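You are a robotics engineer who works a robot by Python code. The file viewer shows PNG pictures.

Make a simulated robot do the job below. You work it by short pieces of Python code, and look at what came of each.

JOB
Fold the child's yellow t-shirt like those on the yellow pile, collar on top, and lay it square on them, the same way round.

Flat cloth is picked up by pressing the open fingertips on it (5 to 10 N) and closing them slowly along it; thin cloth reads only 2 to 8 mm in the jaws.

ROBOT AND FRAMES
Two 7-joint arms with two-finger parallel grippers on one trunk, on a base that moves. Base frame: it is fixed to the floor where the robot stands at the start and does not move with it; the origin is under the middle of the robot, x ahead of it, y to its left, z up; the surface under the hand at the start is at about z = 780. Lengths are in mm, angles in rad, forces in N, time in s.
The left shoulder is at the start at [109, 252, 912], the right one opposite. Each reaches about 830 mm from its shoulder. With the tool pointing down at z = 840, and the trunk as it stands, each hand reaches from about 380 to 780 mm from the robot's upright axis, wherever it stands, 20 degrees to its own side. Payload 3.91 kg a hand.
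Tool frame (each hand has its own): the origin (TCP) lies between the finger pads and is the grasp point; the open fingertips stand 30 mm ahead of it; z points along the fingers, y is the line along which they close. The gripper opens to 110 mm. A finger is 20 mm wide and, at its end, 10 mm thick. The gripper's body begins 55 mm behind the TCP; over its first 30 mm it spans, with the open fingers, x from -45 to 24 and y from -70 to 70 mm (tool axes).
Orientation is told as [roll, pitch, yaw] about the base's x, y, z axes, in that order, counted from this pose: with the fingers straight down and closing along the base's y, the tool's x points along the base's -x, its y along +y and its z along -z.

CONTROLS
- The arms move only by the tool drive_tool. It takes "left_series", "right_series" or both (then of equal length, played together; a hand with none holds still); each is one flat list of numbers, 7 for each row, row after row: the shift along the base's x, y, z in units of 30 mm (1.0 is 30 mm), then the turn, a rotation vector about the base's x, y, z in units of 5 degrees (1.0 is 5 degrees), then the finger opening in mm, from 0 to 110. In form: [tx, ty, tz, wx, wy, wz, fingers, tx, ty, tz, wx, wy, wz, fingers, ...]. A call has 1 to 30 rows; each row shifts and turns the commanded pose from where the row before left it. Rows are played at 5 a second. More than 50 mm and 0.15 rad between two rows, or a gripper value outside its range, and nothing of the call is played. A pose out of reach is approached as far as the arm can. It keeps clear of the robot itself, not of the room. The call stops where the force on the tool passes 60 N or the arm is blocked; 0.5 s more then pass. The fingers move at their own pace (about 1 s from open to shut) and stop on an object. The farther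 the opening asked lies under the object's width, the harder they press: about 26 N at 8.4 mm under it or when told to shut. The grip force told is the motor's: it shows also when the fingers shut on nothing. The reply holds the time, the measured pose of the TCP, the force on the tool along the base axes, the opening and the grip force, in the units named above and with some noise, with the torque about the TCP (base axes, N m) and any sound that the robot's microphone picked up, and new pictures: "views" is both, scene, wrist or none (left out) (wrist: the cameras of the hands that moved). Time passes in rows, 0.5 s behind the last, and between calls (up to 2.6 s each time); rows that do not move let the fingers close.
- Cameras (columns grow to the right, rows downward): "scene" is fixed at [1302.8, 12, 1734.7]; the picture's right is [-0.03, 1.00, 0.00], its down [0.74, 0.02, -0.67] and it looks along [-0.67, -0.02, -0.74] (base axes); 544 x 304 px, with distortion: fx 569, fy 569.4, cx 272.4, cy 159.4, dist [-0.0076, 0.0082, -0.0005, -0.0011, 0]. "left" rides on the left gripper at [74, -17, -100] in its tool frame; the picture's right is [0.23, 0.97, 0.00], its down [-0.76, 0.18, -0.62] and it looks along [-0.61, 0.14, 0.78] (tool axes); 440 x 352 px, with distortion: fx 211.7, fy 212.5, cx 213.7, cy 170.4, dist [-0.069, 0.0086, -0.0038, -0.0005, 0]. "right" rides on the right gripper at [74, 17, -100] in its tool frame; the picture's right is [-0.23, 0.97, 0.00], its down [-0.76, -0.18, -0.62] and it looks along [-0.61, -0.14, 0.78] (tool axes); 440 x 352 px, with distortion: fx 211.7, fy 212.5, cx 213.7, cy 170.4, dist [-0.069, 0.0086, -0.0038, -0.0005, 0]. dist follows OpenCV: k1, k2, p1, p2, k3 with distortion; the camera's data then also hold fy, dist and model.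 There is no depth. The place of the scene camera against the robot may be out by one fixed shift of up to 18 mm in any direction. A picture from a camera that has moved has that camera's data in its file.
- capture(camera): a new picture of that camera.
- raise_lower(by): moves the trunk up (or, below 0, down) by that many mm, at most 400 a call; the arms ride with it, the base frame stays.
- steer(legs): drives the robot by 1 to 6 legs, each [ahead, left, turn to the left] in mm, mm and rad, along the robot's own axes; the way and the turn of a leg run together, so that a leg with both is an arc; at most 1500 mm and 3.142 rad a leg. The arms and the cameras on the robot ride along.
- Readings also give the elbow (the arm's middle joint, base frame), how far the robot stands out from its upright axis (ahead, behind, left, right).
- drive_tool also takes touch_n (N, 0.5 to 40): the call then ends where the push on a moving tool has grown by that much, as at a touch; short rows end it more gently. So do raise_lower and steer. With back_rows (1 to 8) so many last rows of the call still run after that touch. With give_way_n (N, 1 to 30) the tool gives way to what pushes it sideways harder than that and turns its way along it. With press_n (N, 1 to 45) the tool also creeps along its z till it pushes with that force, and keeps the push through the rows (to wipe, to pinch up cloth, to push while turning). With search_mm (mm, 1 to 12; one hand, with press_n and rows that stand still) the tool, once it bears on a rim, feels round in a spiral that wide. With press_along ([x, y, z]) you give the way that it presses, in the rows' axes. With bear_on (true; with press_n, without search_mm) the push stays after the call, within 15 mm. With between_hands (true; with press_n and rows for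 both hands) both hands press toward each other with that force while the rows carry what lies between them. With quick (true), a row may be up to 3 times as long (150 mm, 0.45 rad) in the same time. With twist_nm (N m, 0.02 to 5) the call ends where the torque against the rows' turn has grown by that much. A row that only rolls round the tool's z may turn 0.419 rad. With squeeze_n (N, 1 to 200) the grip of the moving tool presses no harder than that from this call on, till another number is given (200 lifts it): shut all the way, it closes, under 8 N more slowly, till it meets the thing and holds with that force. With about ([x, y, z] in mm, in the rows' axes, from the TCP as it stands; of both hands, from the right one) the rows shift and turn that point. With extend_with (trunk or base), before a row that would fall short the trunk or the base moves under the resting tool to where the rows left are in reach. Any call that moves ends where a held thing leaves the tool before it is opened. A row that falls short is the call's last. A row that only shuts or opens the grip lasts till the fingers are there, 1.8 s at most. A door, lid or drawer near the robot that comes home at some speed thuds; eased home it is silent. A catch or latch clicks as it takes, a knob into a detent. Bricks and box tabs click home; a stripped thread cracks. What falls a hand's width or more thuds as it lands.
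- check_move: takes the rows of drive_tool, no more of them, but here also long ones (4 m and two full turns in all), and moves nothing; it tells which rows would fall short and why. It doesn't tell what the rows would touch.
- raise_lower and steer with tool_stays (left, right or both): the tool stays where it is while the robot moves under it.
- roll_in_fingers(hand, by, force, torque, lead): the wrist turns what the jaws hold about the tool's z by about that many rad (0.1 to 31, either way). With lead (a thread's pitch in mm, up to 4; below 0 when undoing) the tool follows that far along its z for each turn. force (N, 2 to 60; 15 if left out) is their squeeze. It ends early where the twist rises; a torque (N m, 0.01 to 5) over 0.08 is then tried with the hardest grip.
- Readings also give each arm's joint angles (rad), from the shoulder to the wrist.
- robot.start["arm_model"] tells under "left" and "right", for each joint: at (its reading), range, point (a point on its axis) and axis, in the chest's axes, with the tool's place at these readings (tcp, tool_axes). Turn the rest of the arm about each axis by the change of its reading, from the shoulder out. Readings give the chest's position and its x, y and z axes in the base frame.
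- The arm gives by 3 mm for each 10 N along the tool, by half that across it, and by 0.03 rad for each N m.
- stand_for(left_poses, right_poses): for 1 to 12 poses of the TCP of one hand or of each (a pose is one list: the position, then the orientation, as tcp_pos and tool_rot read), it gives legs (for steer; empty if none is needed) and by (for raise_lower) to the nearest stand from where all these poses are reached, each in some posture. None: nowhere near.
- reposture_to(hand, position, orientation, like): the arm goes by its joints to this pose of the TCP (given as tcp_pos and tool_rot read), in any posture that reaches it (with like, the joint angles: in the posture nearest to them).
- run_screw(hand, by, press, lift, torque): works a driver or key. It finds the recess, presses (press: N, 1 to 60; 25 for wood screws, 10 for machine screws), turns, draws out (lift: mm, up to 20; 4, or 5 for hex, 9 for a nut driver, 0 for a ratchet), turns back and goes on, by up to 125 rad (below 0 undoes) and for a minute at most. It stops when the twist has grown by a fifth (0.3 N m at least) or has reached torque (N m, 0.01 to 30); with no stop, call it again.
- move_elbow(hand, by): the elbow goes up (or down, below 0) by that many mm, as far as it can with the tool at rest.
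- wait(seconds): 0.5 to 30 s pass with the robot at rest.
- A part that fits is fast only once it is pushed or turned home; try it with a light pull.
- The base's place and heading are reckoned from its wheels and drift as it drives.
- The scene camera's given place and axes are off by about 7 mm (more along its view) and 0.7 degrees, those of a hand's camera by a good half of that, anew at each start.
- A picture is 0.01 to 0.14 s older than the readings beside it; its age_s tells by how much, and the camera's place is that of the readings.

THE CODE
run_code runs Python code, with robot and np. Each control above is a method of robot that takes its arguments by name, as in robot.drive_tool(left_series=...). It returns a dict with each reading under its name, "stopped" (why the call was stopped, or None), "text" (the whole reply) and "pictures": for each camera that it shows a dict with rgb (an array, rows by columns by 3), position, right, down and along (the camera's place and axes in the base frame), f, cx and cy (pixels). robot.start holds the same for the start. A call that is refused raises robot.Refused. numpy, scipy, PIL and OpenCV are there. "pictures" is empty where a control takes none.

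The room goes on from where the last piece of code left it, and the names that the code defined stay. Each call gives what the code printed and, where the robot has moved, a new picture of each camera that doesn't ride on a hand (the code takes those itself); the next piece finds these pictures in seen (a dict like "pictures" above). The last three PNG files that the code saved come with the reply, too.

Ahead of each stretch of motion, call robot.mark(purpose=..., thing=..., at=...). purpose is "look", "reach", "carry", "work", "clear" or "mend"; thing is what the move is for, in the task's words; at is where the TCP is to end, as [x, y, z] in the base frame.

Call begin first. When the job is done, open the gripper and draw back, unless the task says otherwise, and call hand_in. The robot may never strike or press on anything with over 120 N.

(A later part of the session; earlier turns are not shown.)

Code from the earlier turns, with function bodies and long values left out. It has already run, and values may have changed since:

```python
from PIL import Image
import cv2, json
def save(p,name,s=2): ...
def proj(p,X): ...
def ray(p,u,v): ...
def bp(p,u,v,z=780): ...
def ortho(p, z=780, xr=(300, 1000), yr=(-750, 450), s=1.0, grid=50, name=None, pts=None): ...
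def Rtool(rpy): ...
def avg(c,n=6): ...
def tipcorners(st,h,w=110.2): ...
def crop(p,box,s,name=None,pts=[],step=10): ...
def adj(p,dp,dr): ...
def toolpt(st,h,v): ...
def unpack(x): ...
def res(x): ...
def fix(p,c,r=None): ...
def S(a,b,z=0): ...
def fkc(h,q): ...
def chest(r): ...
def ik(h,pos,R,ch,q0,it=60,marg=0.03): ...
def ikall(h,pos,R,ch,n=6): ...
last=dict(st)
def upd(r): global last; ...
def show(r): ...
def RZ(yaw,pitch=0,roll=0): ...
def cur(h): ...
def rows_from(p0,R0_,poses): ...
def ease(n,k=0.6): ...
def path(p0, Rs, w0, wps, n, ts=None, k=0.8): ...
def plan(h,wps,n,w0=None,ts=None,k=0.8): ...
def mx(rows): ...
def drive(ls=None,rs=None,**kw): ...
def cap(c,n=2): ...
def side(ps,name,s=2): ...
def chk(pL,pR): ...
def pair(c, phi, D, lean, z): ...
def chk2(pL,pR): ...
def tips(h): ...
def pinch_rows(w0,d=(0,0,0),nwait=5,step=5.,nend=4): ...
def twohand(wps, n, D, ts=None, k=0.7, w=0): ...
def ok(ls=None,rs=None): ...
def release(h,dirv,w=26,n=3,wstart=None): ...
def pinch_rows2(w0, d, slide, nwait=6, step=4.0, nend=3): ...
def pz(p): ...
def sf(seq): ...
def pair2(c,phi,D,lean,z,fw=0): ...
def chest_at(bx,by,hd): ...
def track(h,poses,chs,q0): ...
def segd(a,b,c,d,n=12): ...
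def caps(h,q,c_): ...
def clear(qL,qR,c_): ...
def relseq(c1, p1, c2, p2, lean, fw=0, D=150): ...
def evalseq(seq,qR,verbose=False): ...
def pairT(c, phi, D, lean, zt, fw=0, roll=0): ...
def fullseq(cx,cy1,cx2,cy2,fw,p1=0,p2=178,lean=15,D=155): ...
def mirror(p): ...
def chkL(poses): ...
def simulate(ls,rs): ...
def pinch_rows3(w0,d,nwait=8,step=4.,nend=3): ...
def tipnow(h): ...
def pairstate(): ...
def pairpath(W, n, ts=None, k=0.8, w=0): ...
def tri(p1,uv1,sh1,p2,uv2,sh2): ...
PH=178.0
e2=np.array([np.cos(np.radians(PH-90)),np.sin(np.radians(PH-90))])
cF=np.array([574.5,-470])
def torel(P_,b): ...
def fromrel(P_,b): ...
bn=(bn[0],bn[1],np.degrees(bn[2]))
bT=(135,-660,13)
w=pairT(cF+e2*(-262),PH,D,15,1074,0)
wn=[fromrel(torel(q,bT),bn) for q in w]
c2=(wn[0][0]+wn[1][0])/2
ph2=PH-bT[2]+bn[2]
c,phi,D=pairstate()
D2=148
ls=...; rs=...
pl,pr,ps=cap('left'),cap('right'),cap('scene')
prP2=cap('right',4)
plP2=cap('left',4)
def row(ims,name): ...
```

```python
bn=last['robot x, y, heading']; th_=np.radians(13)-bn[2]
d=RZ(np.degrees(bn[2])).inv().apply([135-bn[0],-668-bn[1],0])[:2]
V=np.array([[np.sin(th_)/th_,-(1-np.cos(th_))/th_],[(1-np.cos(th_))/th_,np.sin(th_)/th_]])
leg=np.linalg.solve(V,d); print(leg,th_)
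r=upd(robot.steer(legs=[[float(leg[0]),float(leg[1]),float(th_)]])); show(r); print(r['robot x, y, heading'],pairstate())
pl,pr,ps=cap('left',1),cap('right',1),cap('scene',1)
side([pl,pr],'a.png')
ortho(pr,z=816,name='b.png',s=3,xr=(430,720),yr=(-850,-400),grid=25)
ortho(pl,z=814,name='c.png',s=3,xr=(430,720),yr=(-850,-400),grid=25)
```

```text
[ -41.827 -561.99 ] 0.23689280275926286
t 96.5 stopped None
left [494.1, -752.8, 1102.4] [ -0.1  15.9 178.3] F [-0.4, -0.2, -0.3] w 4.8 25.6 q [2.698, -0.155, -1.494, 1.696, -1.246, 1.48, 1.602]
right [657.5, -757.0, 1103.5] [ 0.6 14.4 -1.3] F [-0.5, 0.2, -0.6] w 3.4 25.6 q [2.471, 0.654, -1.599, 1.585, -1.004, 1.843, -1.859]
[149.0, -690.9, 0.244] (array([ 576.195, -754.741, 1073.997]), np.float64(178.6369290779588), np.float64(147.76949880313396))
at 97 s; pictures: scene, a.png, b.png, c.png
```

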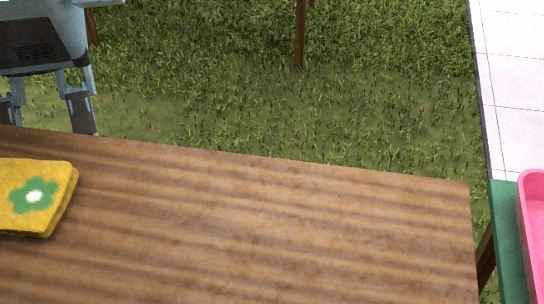

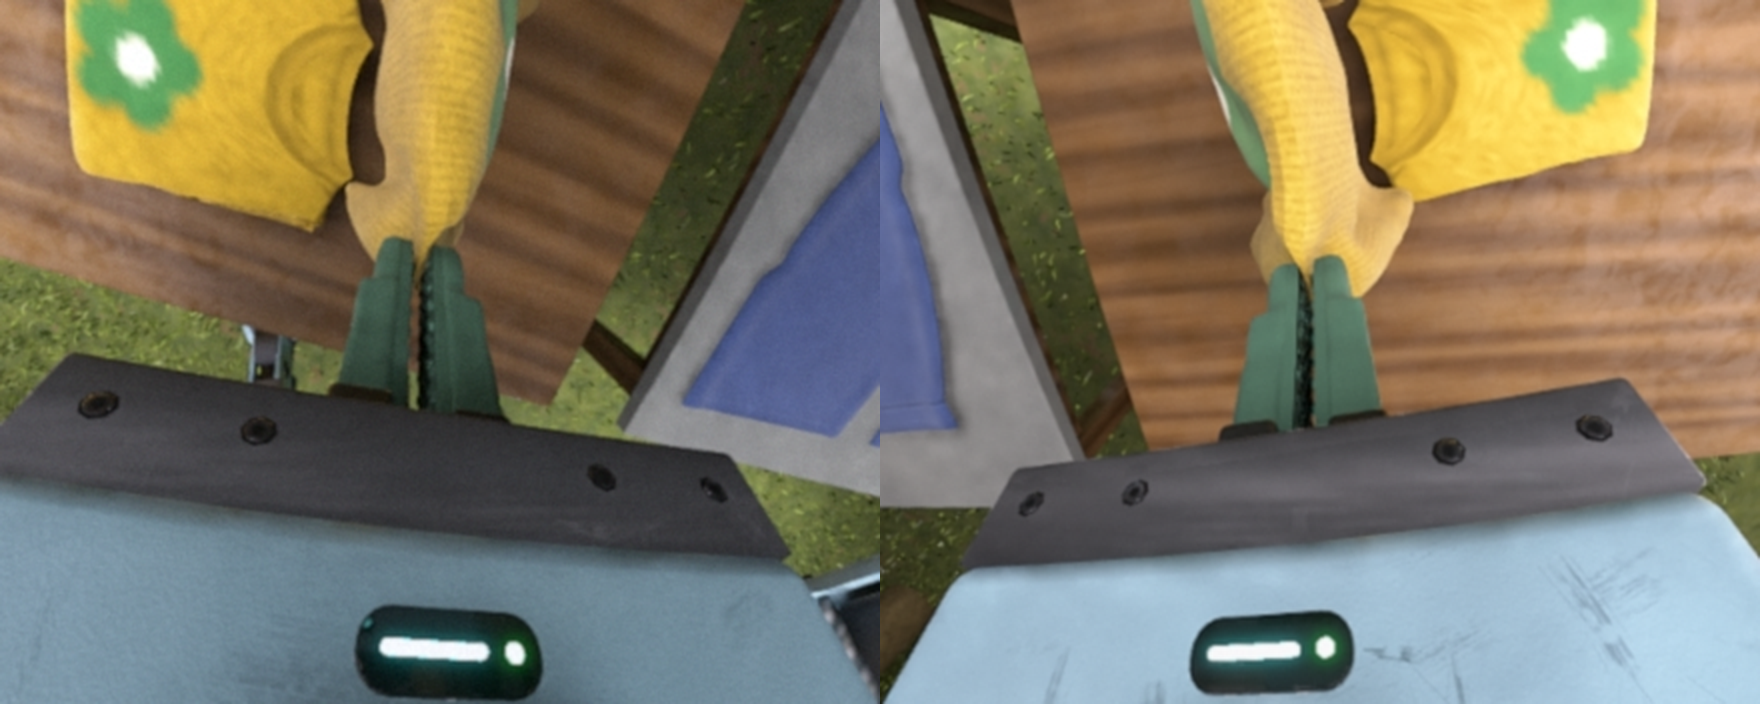

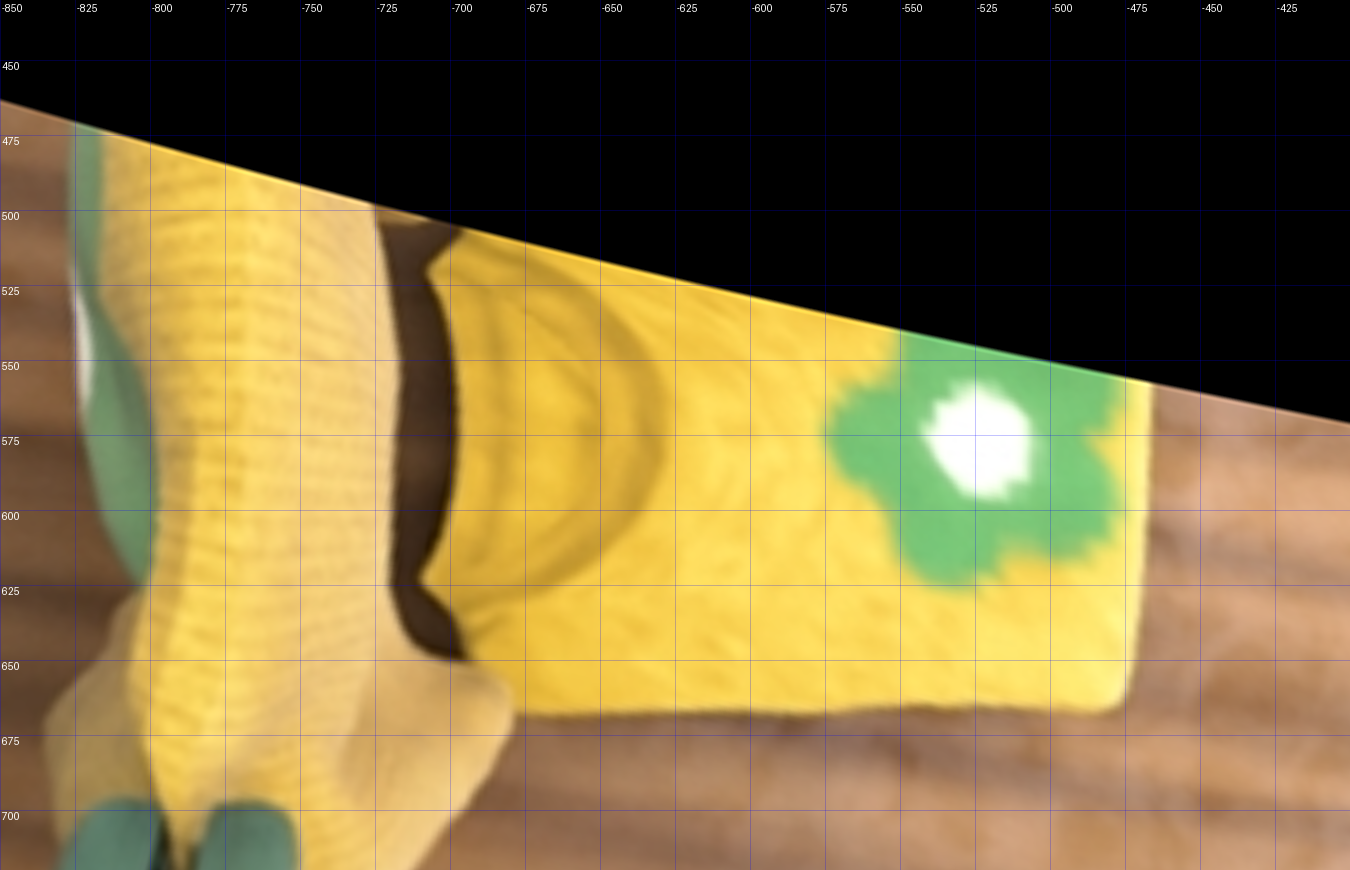

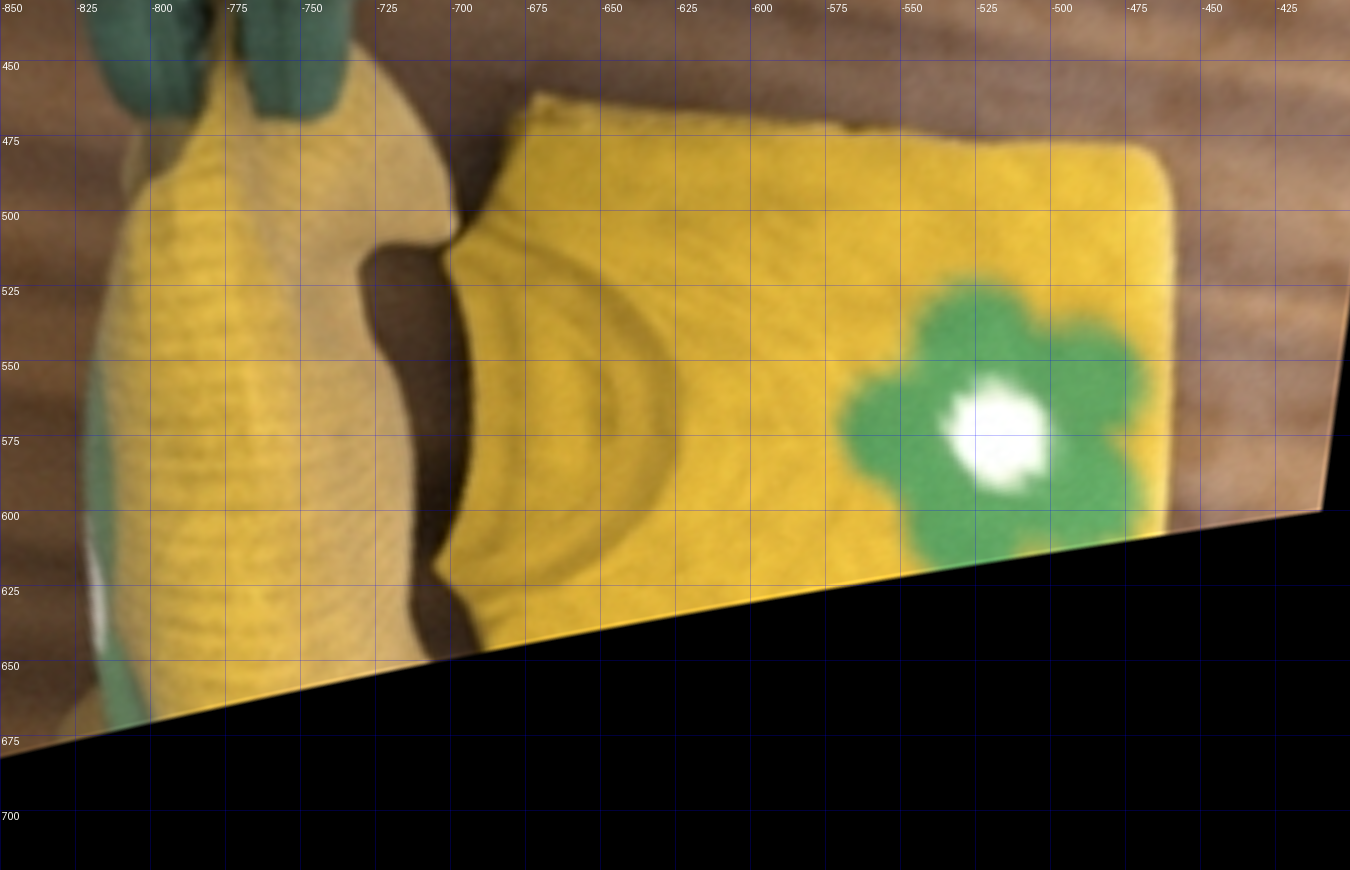

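```python
def xl(y): return 572+(y+473)*0.028
c,phi,D=pairstate()
W1=[[c[0],c[1],c[2],phi,D,1,0],[xl(-768)+2,-768,1040,178.2,D2,1,0],[xl(-757),-757,1022,178.2,D2,1,0],[xl(-715),-715,1017,178.2,D2,0,0],[xl(-668),-668,1003,178.2,D2,0,0]]
ls,rs=pairpath(W1,15,ts=[0,0.27,0.45,0.72,1],k=0.4)
simulate(ls,rs)
for ro in(15,10,0):
    seq=[pairT((xl(y),y),178.2,D2,15,z,0,q) for y,z,q in((-768,1040,0),(-668,1003,0),(-600,942,ro/2),(-530,873,ro),(-473,832,ro),(-455,836,ro))]
    print(ro,chk2([s[0] for s in seq],[s[1] for s in seq]))
good=ok(ls,rs)
```

```text
ik err 0.001 0.001 clear [11, 11, 11, 11, 10, 10, 10, 10, 10, 10, 10, 10, 10, 10, 10] ('cam', 'cam')
15 right hand would fall short: row 5, 6 (row 5: the arm would meet the robot's body; short by 53.0 mm and 0.0 rad; no clear pos
10 right hand would fall short: row 5, 6 (row 5: the arm would meet the robot's body; short by 29.0 mm and 0.0 rad; no clear pos
0 right hand would fall short: row 6 (row 6: the arm would meet the robot's body; short by 5.0 mm and 0.0 rad; no clear posture
[(np.float64(13.9), np.float64(0.008)), (np.float64(13.9), np.float64(0.008))] left hand would fall short: row 4 (row 4: the arm would meet the robot's body; short by 5.0 mm and 0.0 rad; another posture of the arm reaches the last pose; with extend_with the robot looks for a place from which the rows are in reach)
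at 97 s; pictures: scene
```

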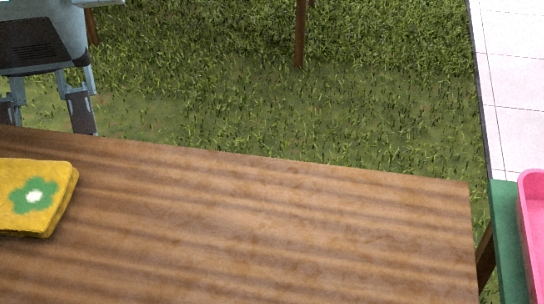

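```python
for fw in(6,10):
  for ro in(10,5,0):
    seq=[pairT((xl(y),y),178.2,D2,15,z,f,q) for y,z,q,f in((-668,1003,0,0),(-600,942,ro/2,fw/2),(-530,873,ro,fw),(-473,832,ro,fw),(-453,836,ro,fw),(-453,900,ro,fw))]
    print(fw,ro,chk2([s[0] for s in seq],[s[1] for s in seq]))
W1=[[c[0],c[1],c[2],phi,D,1,0],[572,-762,1040,178.2,D2,0,0],[569,-750,1022,178.2,D2,0,0],[xl(-712)+1,-712,1017,178.2,D2,0,0],[xl(-668),-668,1003,178.2,D2,0,0]]
ls,rs=pairpath(W1,15,ts=[0,0.27,0.45,0.72,1],k=0.4)
good=ok(ls,rs)
```

```text
6 10 right hand would fall short: row 4, 5, 6 (row 4: the arm would meet the robot's body; short by 18.0 mm and 0.0 rad; no clear 
6 5 right hand would fall short: row 5, 6 (row 5: the arm would meet the robot's body; short by 15.0 mm and 0.0 rad; no clear pos
6 0 every row is in reach
10 10 right hand would fall short: row 4, 5, 6 (row 4: the arm would meet the robot's body; short by 10.0 mm and 0.0 rad; no clear 
10 5 left hand would fall short: row 6 (row 6: joint 4 at its end (1 is at the shoulder); short by 22.0 mm and 0.0 rad; the last p | right hand would fall short: row 5, 6 (row 5: the arm would meet the robot's body; short by 9.0 mm and 0.0 rad; no clear post
10 0 left hand would fall short: row 6 (row 6: joint 4 at its end (1 is at the shoulder); short by 11.0 mm and 0.0 rad; the last p
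[(np.float64(12.4), np.float64(0.005)), (np.float64(12.4), np.float64(0.004))] every row is in reach
at 97 s; pictures: scene
```

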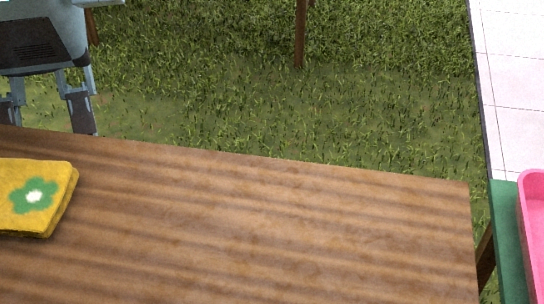

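```python
r=drive(ls,rs); print(pairstate())
pl,pr=cap('left',1),cap('right',1)
side([pl,pr],'a.png')
ortho(pr,z=816,name='b.png',s=3,xr=(430,740),yr=(-850,-400),grid=25)
ortho(pl,z=814,name='c.png',s=3,xr=(410,720),yr=(-850,-400),grid=25)
```

```text
t 100.8 stopped None
left [485.4, -665.8, 1031.7] [  0.   14.8 178.1] F [-0.1, -0.4, -0.2] w 4.8 26.0 q [2.592, 0.084, -1.614, 2.051, -1.372, 1.368, 1.686]
right [648.4, -671.6, 1031.3] [ 0.1 14.9 -1.6] F [-0.2, 0.0, -0.2] w 3.4 26.0 q [2.344, 0.459, -1.632, 1.546, -1.079, 1.686, -1.765]
(array([ 566.871, -668.691, 1002.501]), np.float64(177.956884075478), np.float64(147.73612097043846))
at 101 s; pictures: scene, a.png, b.png, c.png
```

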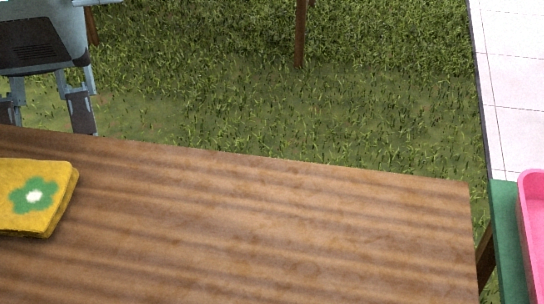

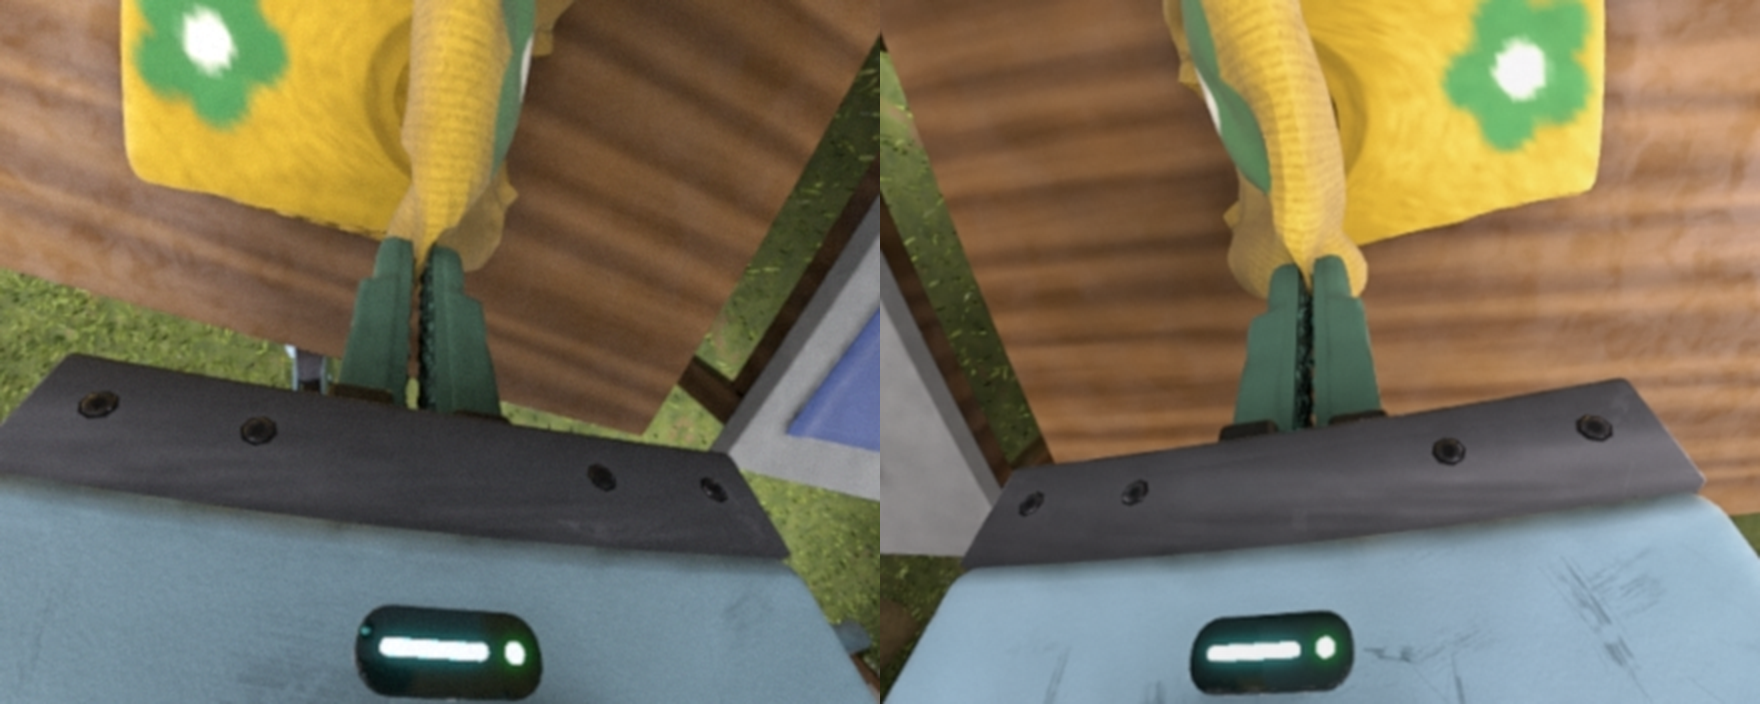

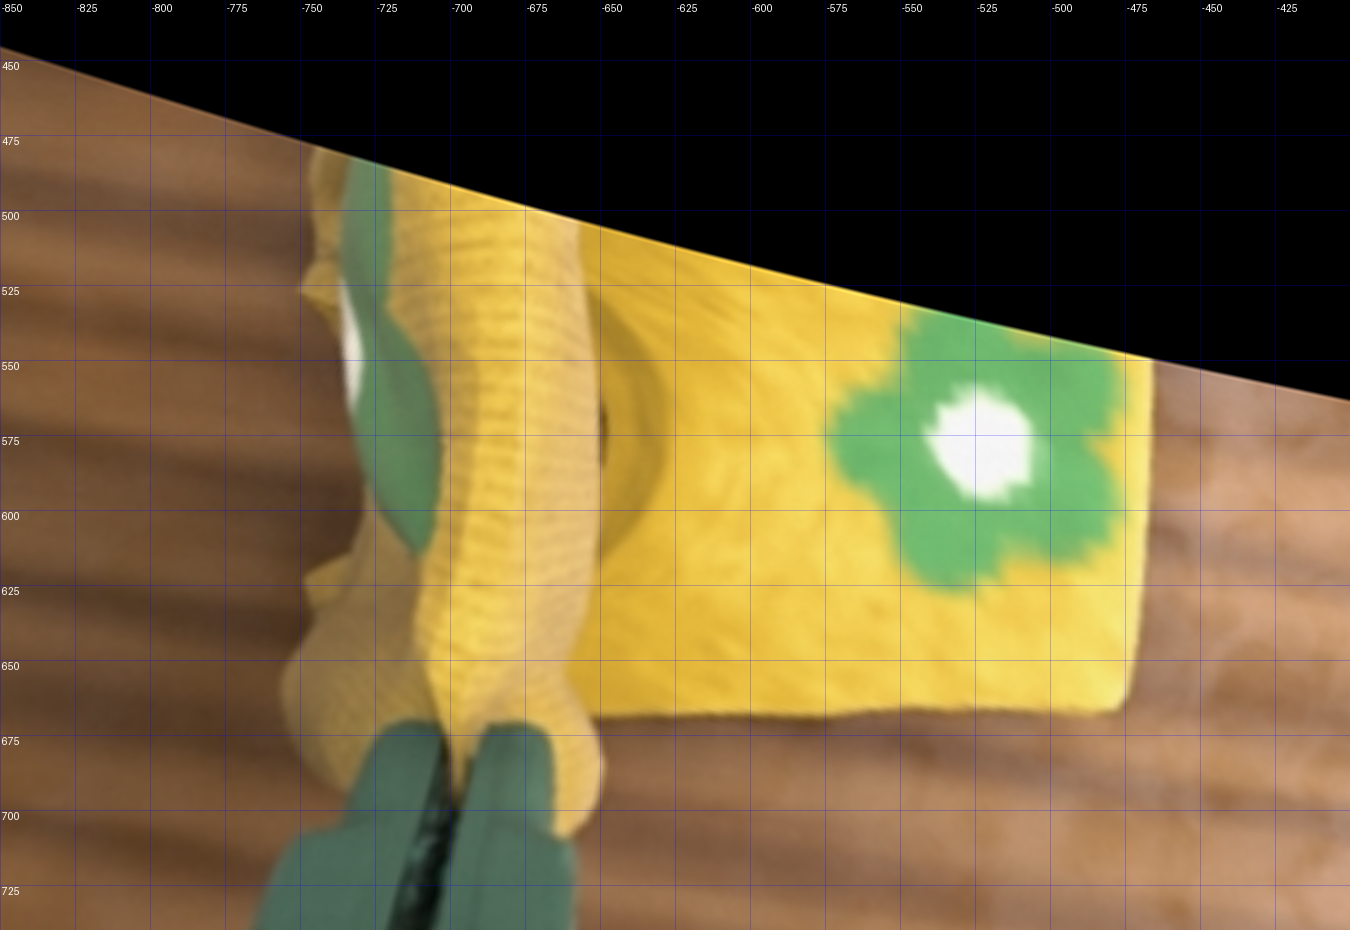

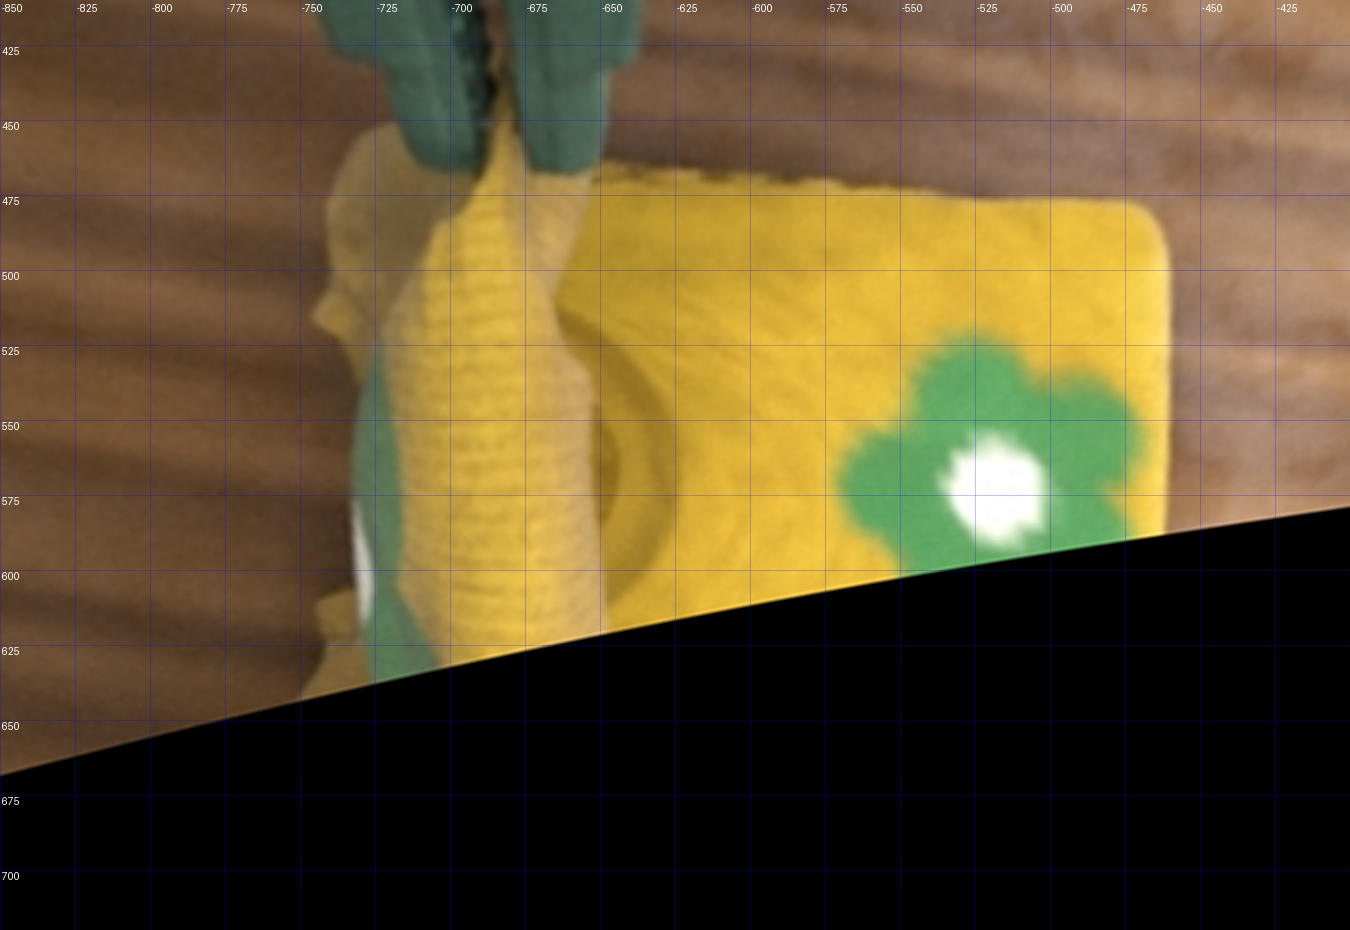

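```python
c,phi,D=pairstate()
W2=[[c[0],c[1],c[2],phi,D,0,0],[xl(-605),-605,945,178.2,D2,2,0],[xl(-535),-535,876,178.2,D2,5,0],[xl(-484),-484,838,178.2,D2,6,0]]
ls,rs=pairpath(W2,20,ts=[0,0.34,0.73,1],k=0.6)
if ok(ls,rs): r=drive(ls,rs)
print(pairstate())
pl,pr,ps=cap('left',2),cap('right',2),cap('scene',1)
side([pl,pr],'a.png')
I1=Image.fromarray(ortho(pr,z=830,name='b.png',s=3,xr=(430,740),yr=(-780,-400),grid=25))
ortho(pl,z=828,name='c.png',s=3,xr=(410,720),yr=(-780,-400),grid=25)
```

```text
[(np.float64(17.2), np.float64(0.01)), (np.float64(17.1), np.float64(0.01))] every row is in reach
t 105.6 stopped None
left [486.8, -481.3, 866.4] [  0.   20.9 178.5] F [0.0, -0.6, -0.1] w 4.8 25.9 q [2.365, 0.588, -2.121, 2.438, -2.112, 1.164, 1.714]
right [650.2, -485.8, 868.1] [ 0.1  9.2 -1.9] F [-0.3, -0.7, 0.4] w 3.4 25.2 q [2.073, -0.117, -1.759, 0.967, -1.311, 1.449, -1.815]
(array([ 571.45 , -483.583,  838.432]), np.float64(178.4520053601213), np.float64(147.94474719163415))
at 106 s; pictures: scene, a.png, b.png, c.png
```

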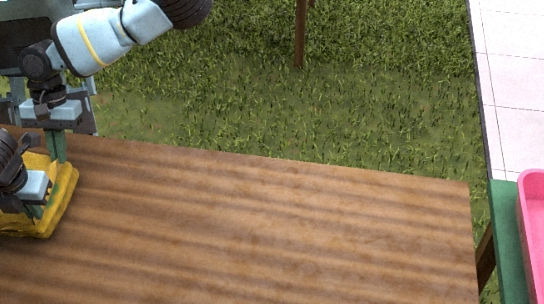

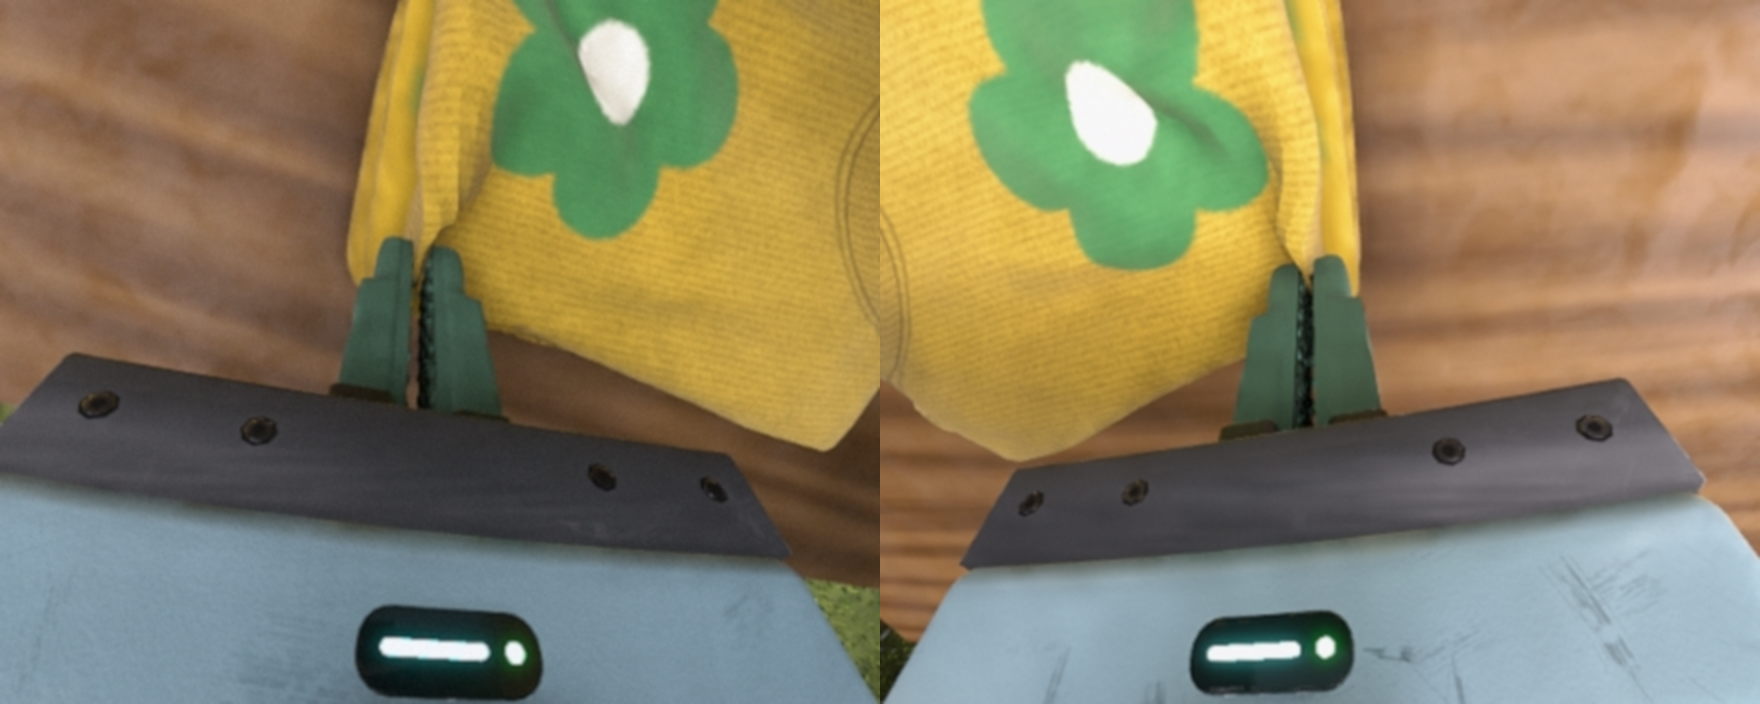

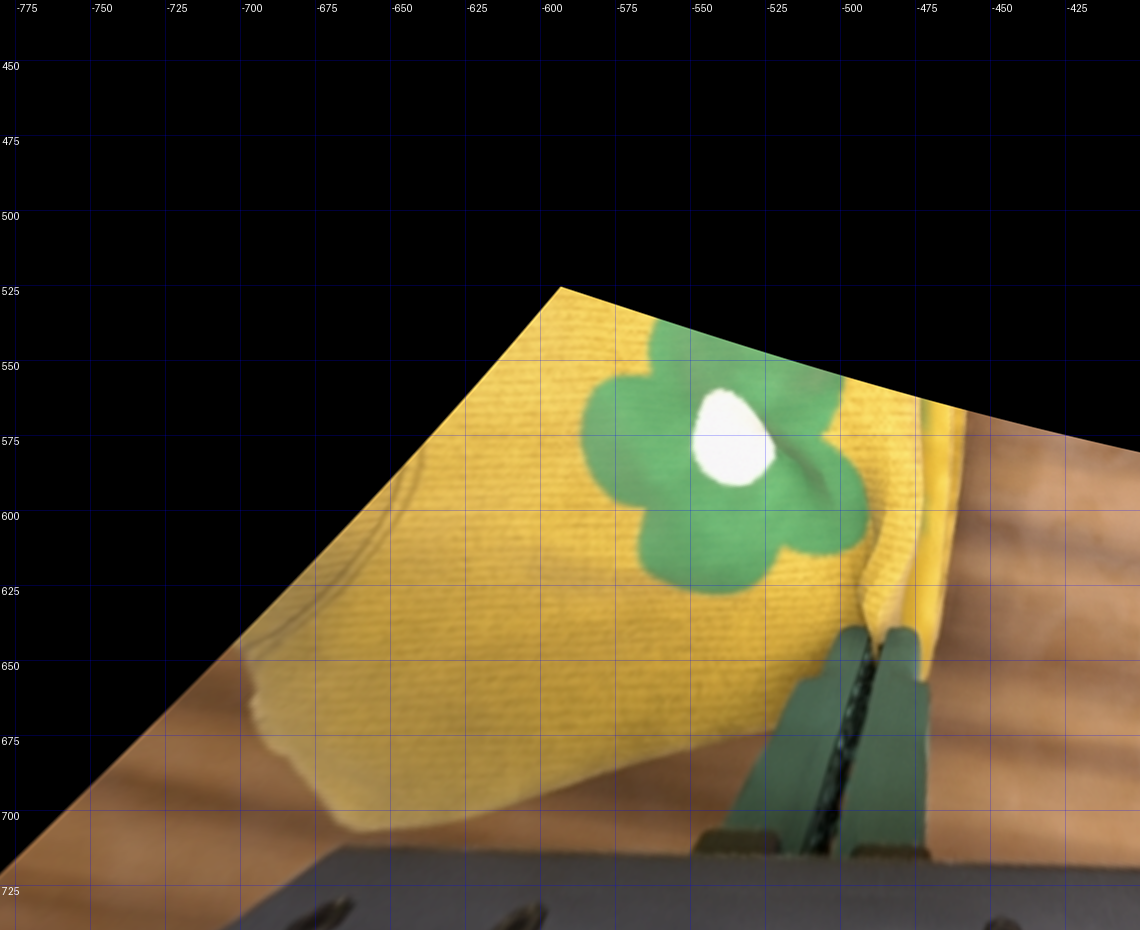

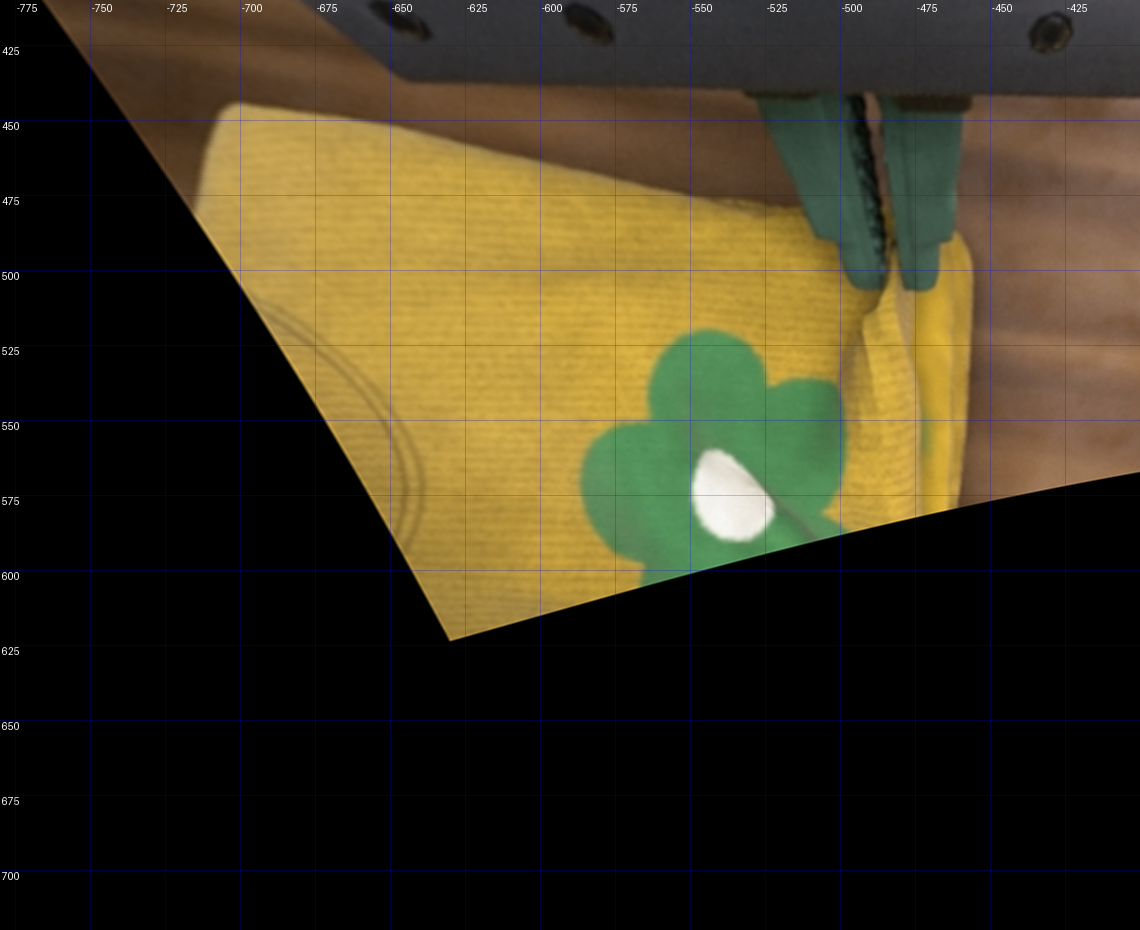

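```python
c,phi,D=pairstate()
ls,rs=pairpath([[c[0],c[1],c[2],phi,D,6,0],[572,-473,834,178.2,D2,6,0]],4,k=0.6)
if ok(ls,rs):
    r=drive(ls,rs)
    ser={}
    for h,dx in(('left',0),('right',2)):
        rel=release(h,(0,11,3),w=36,n=4); p,R,w=rel[-1]
        up=path(p,R,w,[(p+[dx,1,25],R,44),(p+[dx+3,-2,60],R,56)],5,k=0.3)
        ser[h]=rows_from(*cur(h),rel+up)
    robot.mark(purpose='clear',thing="folded yellow t-shirt on the pile",at=[652.,-466.,927.])
    if ok(ser['left'],ser['right']): r=drive(ser['left'],ser['right'])
pl,pr,ps=cap('left',2),cap('right',2),cap('scene',1)
side([pl,pr],'a.png')
ortho(pr,z=830,name='b.png',s=3,xr=(430,740),yr=(-780,-400),grid=25)
ortho(pl,z=828,name='c.png',s=3,xr=(410,720),yr=(-780,-400),grid=25)
```

```text
[(np.float64(3.7), np.float64(0.002)), (np.float64(3.5), np.float64(0.001))] every row is in reach
t 106.9 stopped None
left [487.0, -470.9, 862.3] [ -0.3  21.3 177.9] F [0.1, -1.3, 1.1] w 4.8 26.3 q [2.379, 0.618, -2.154, 2.445, -2.138, 1.141, 1.691]
right [650.7, -476.3, 864.3] [ 0.   9.2 -1.9] F [-0.3, -1.9, 1.9] w 3.4 26.1 q [2.063, -0.159, -1.759, 0.901, -1.312, 1.456, -1.838]
[(np.float64(14.0), np.float64(0.0)), (np.float64(14.0), np.float64(0.0))] every row is in reach
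t 109.2 stopped None
left [490.0, -462.1, 925.6] [ -0.3  21.3 177.9] F [-0.1, 0.0, 0.1] w 56.4 0.1 q [2.538, 0.691, -2.07, 2.468, -1.897, 1.15, 1.56]
right [656.5, -467.1, 927.4] [ 0.1  8.8 -1.9] F [-0.2, -0.1, 0.0] w 56.4 0.0 q [2.152, -0.194, -1.702, 0.833, -1.272, 1.555, -1.855]
at 109 s; pictures: scene, a.png, b.png, c.png
```

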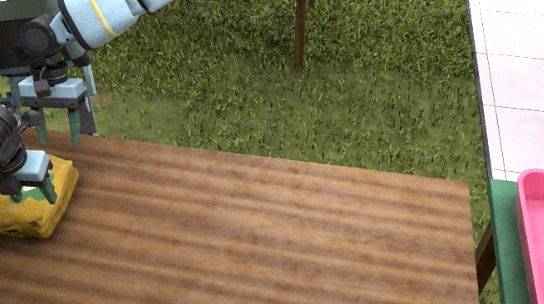

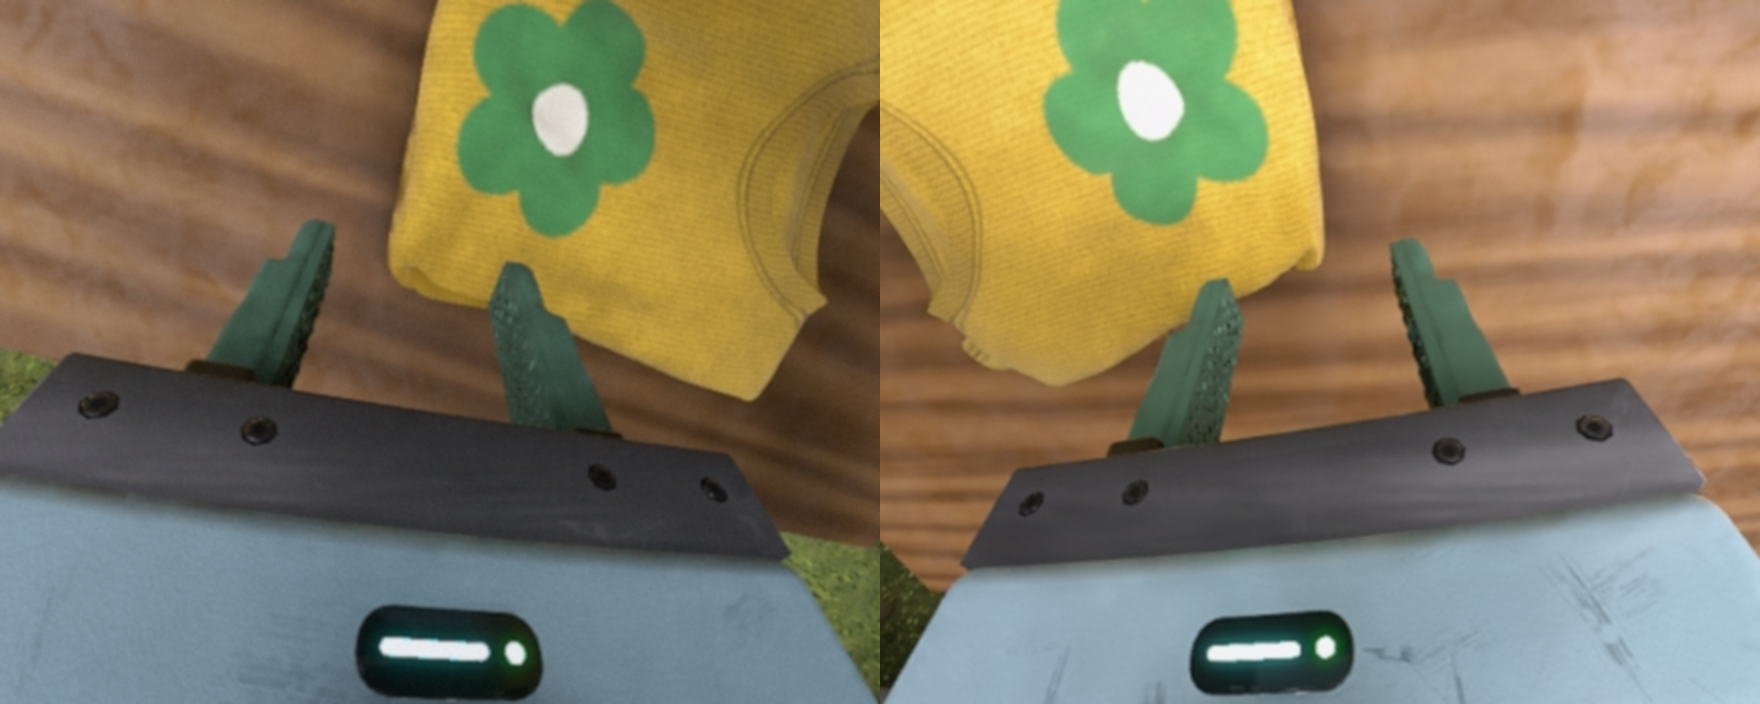

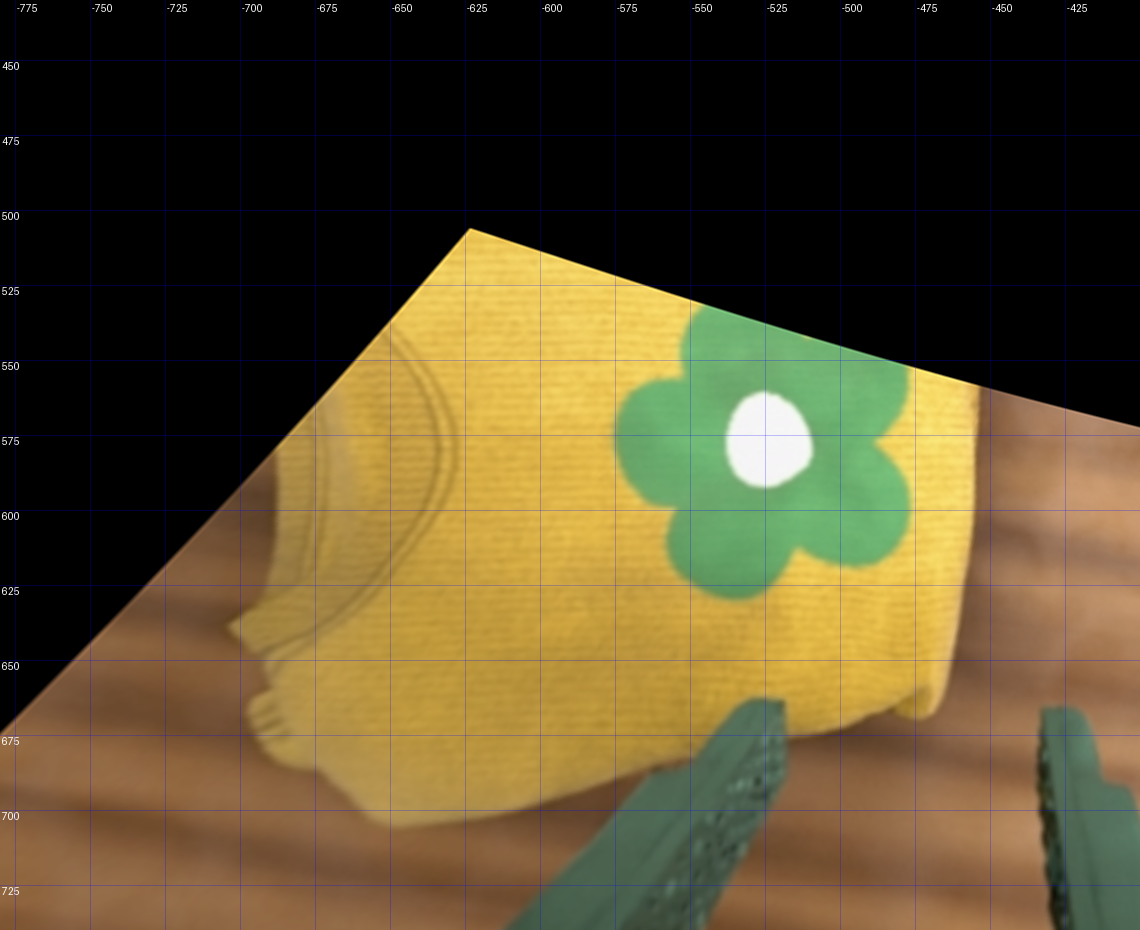

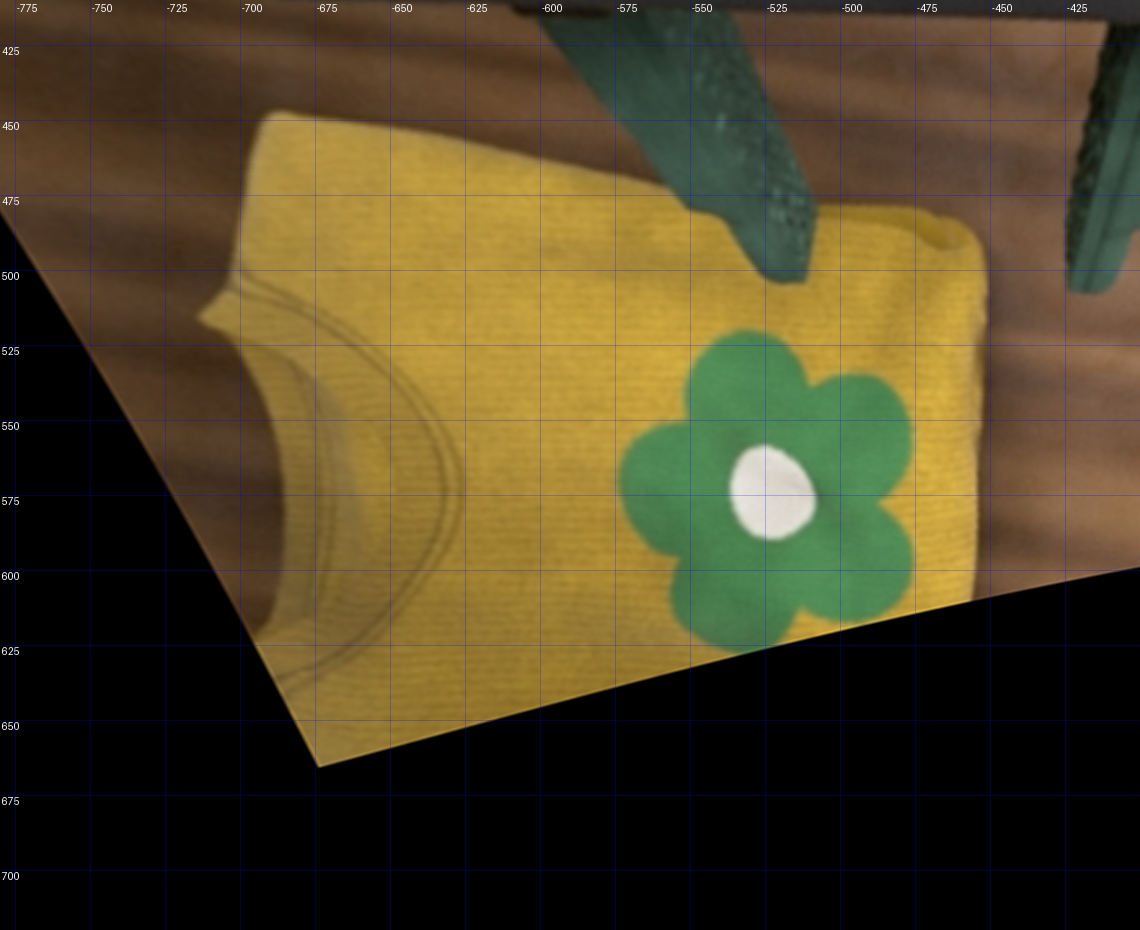

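```python
ls=plan('left',[([500,-380,1010],RZ(165)*RZ(0,8),70)],16,k=0.8)
rs=plan('right',[([600,-600,1010],RZ(25)*RZ(0,3),100),([520,-790,930],RZ(78)*RZ(0,-8),110)],16,k=0.6)
simulate(ls,rs)
robot.mark(purpose='look',thing="open end of the folded yellow t-shirt",at=[520.,-790.,930.])
if ok(ls,rs): r=drive(ls,rs)
pl,pr,ps=cap('left',2),cap('right',4),cap('scene',4)
side([pr],'a.png',4)
crop(ps,(0,130,130,270),8,'b.png')
ortho(pr,z=828,name='c.png',s=3,xr=(410,740),yr=(-780,-400),grid=25)
```

```text
ik err 0.002 0.026 clear [9, 9, 20, 40, 50, 58, 77, 93, 108, 132, 162, 194, 226, 254, 278, 293] ('cam', 'cam')
[(np.float64(10.7), np.float64(0.029)), (np.float64(29.7), np.float64(0.127))] every row is in reach
t 113.1 stopped None
left [500.6, -379.5, 1009.7] [  0.    7.8 164.9] F [-0.2, -0.2, 0.1] w 69.4 0.0 q [2.655, 0.944, -1.925, 2.222, -1.325, 1.37, 0.712]
right [518.6, -789.4, 929.2] [-0.1 -7.9 78.1] F [-0.2, 0.1, -0.4] w 110.2 0.0 q [2.192, 0.99, -1.653, 2.498, -1.576, 1.401, -2.756]
at 113 s; pictures: scene, a.png, b.png, c.png
```

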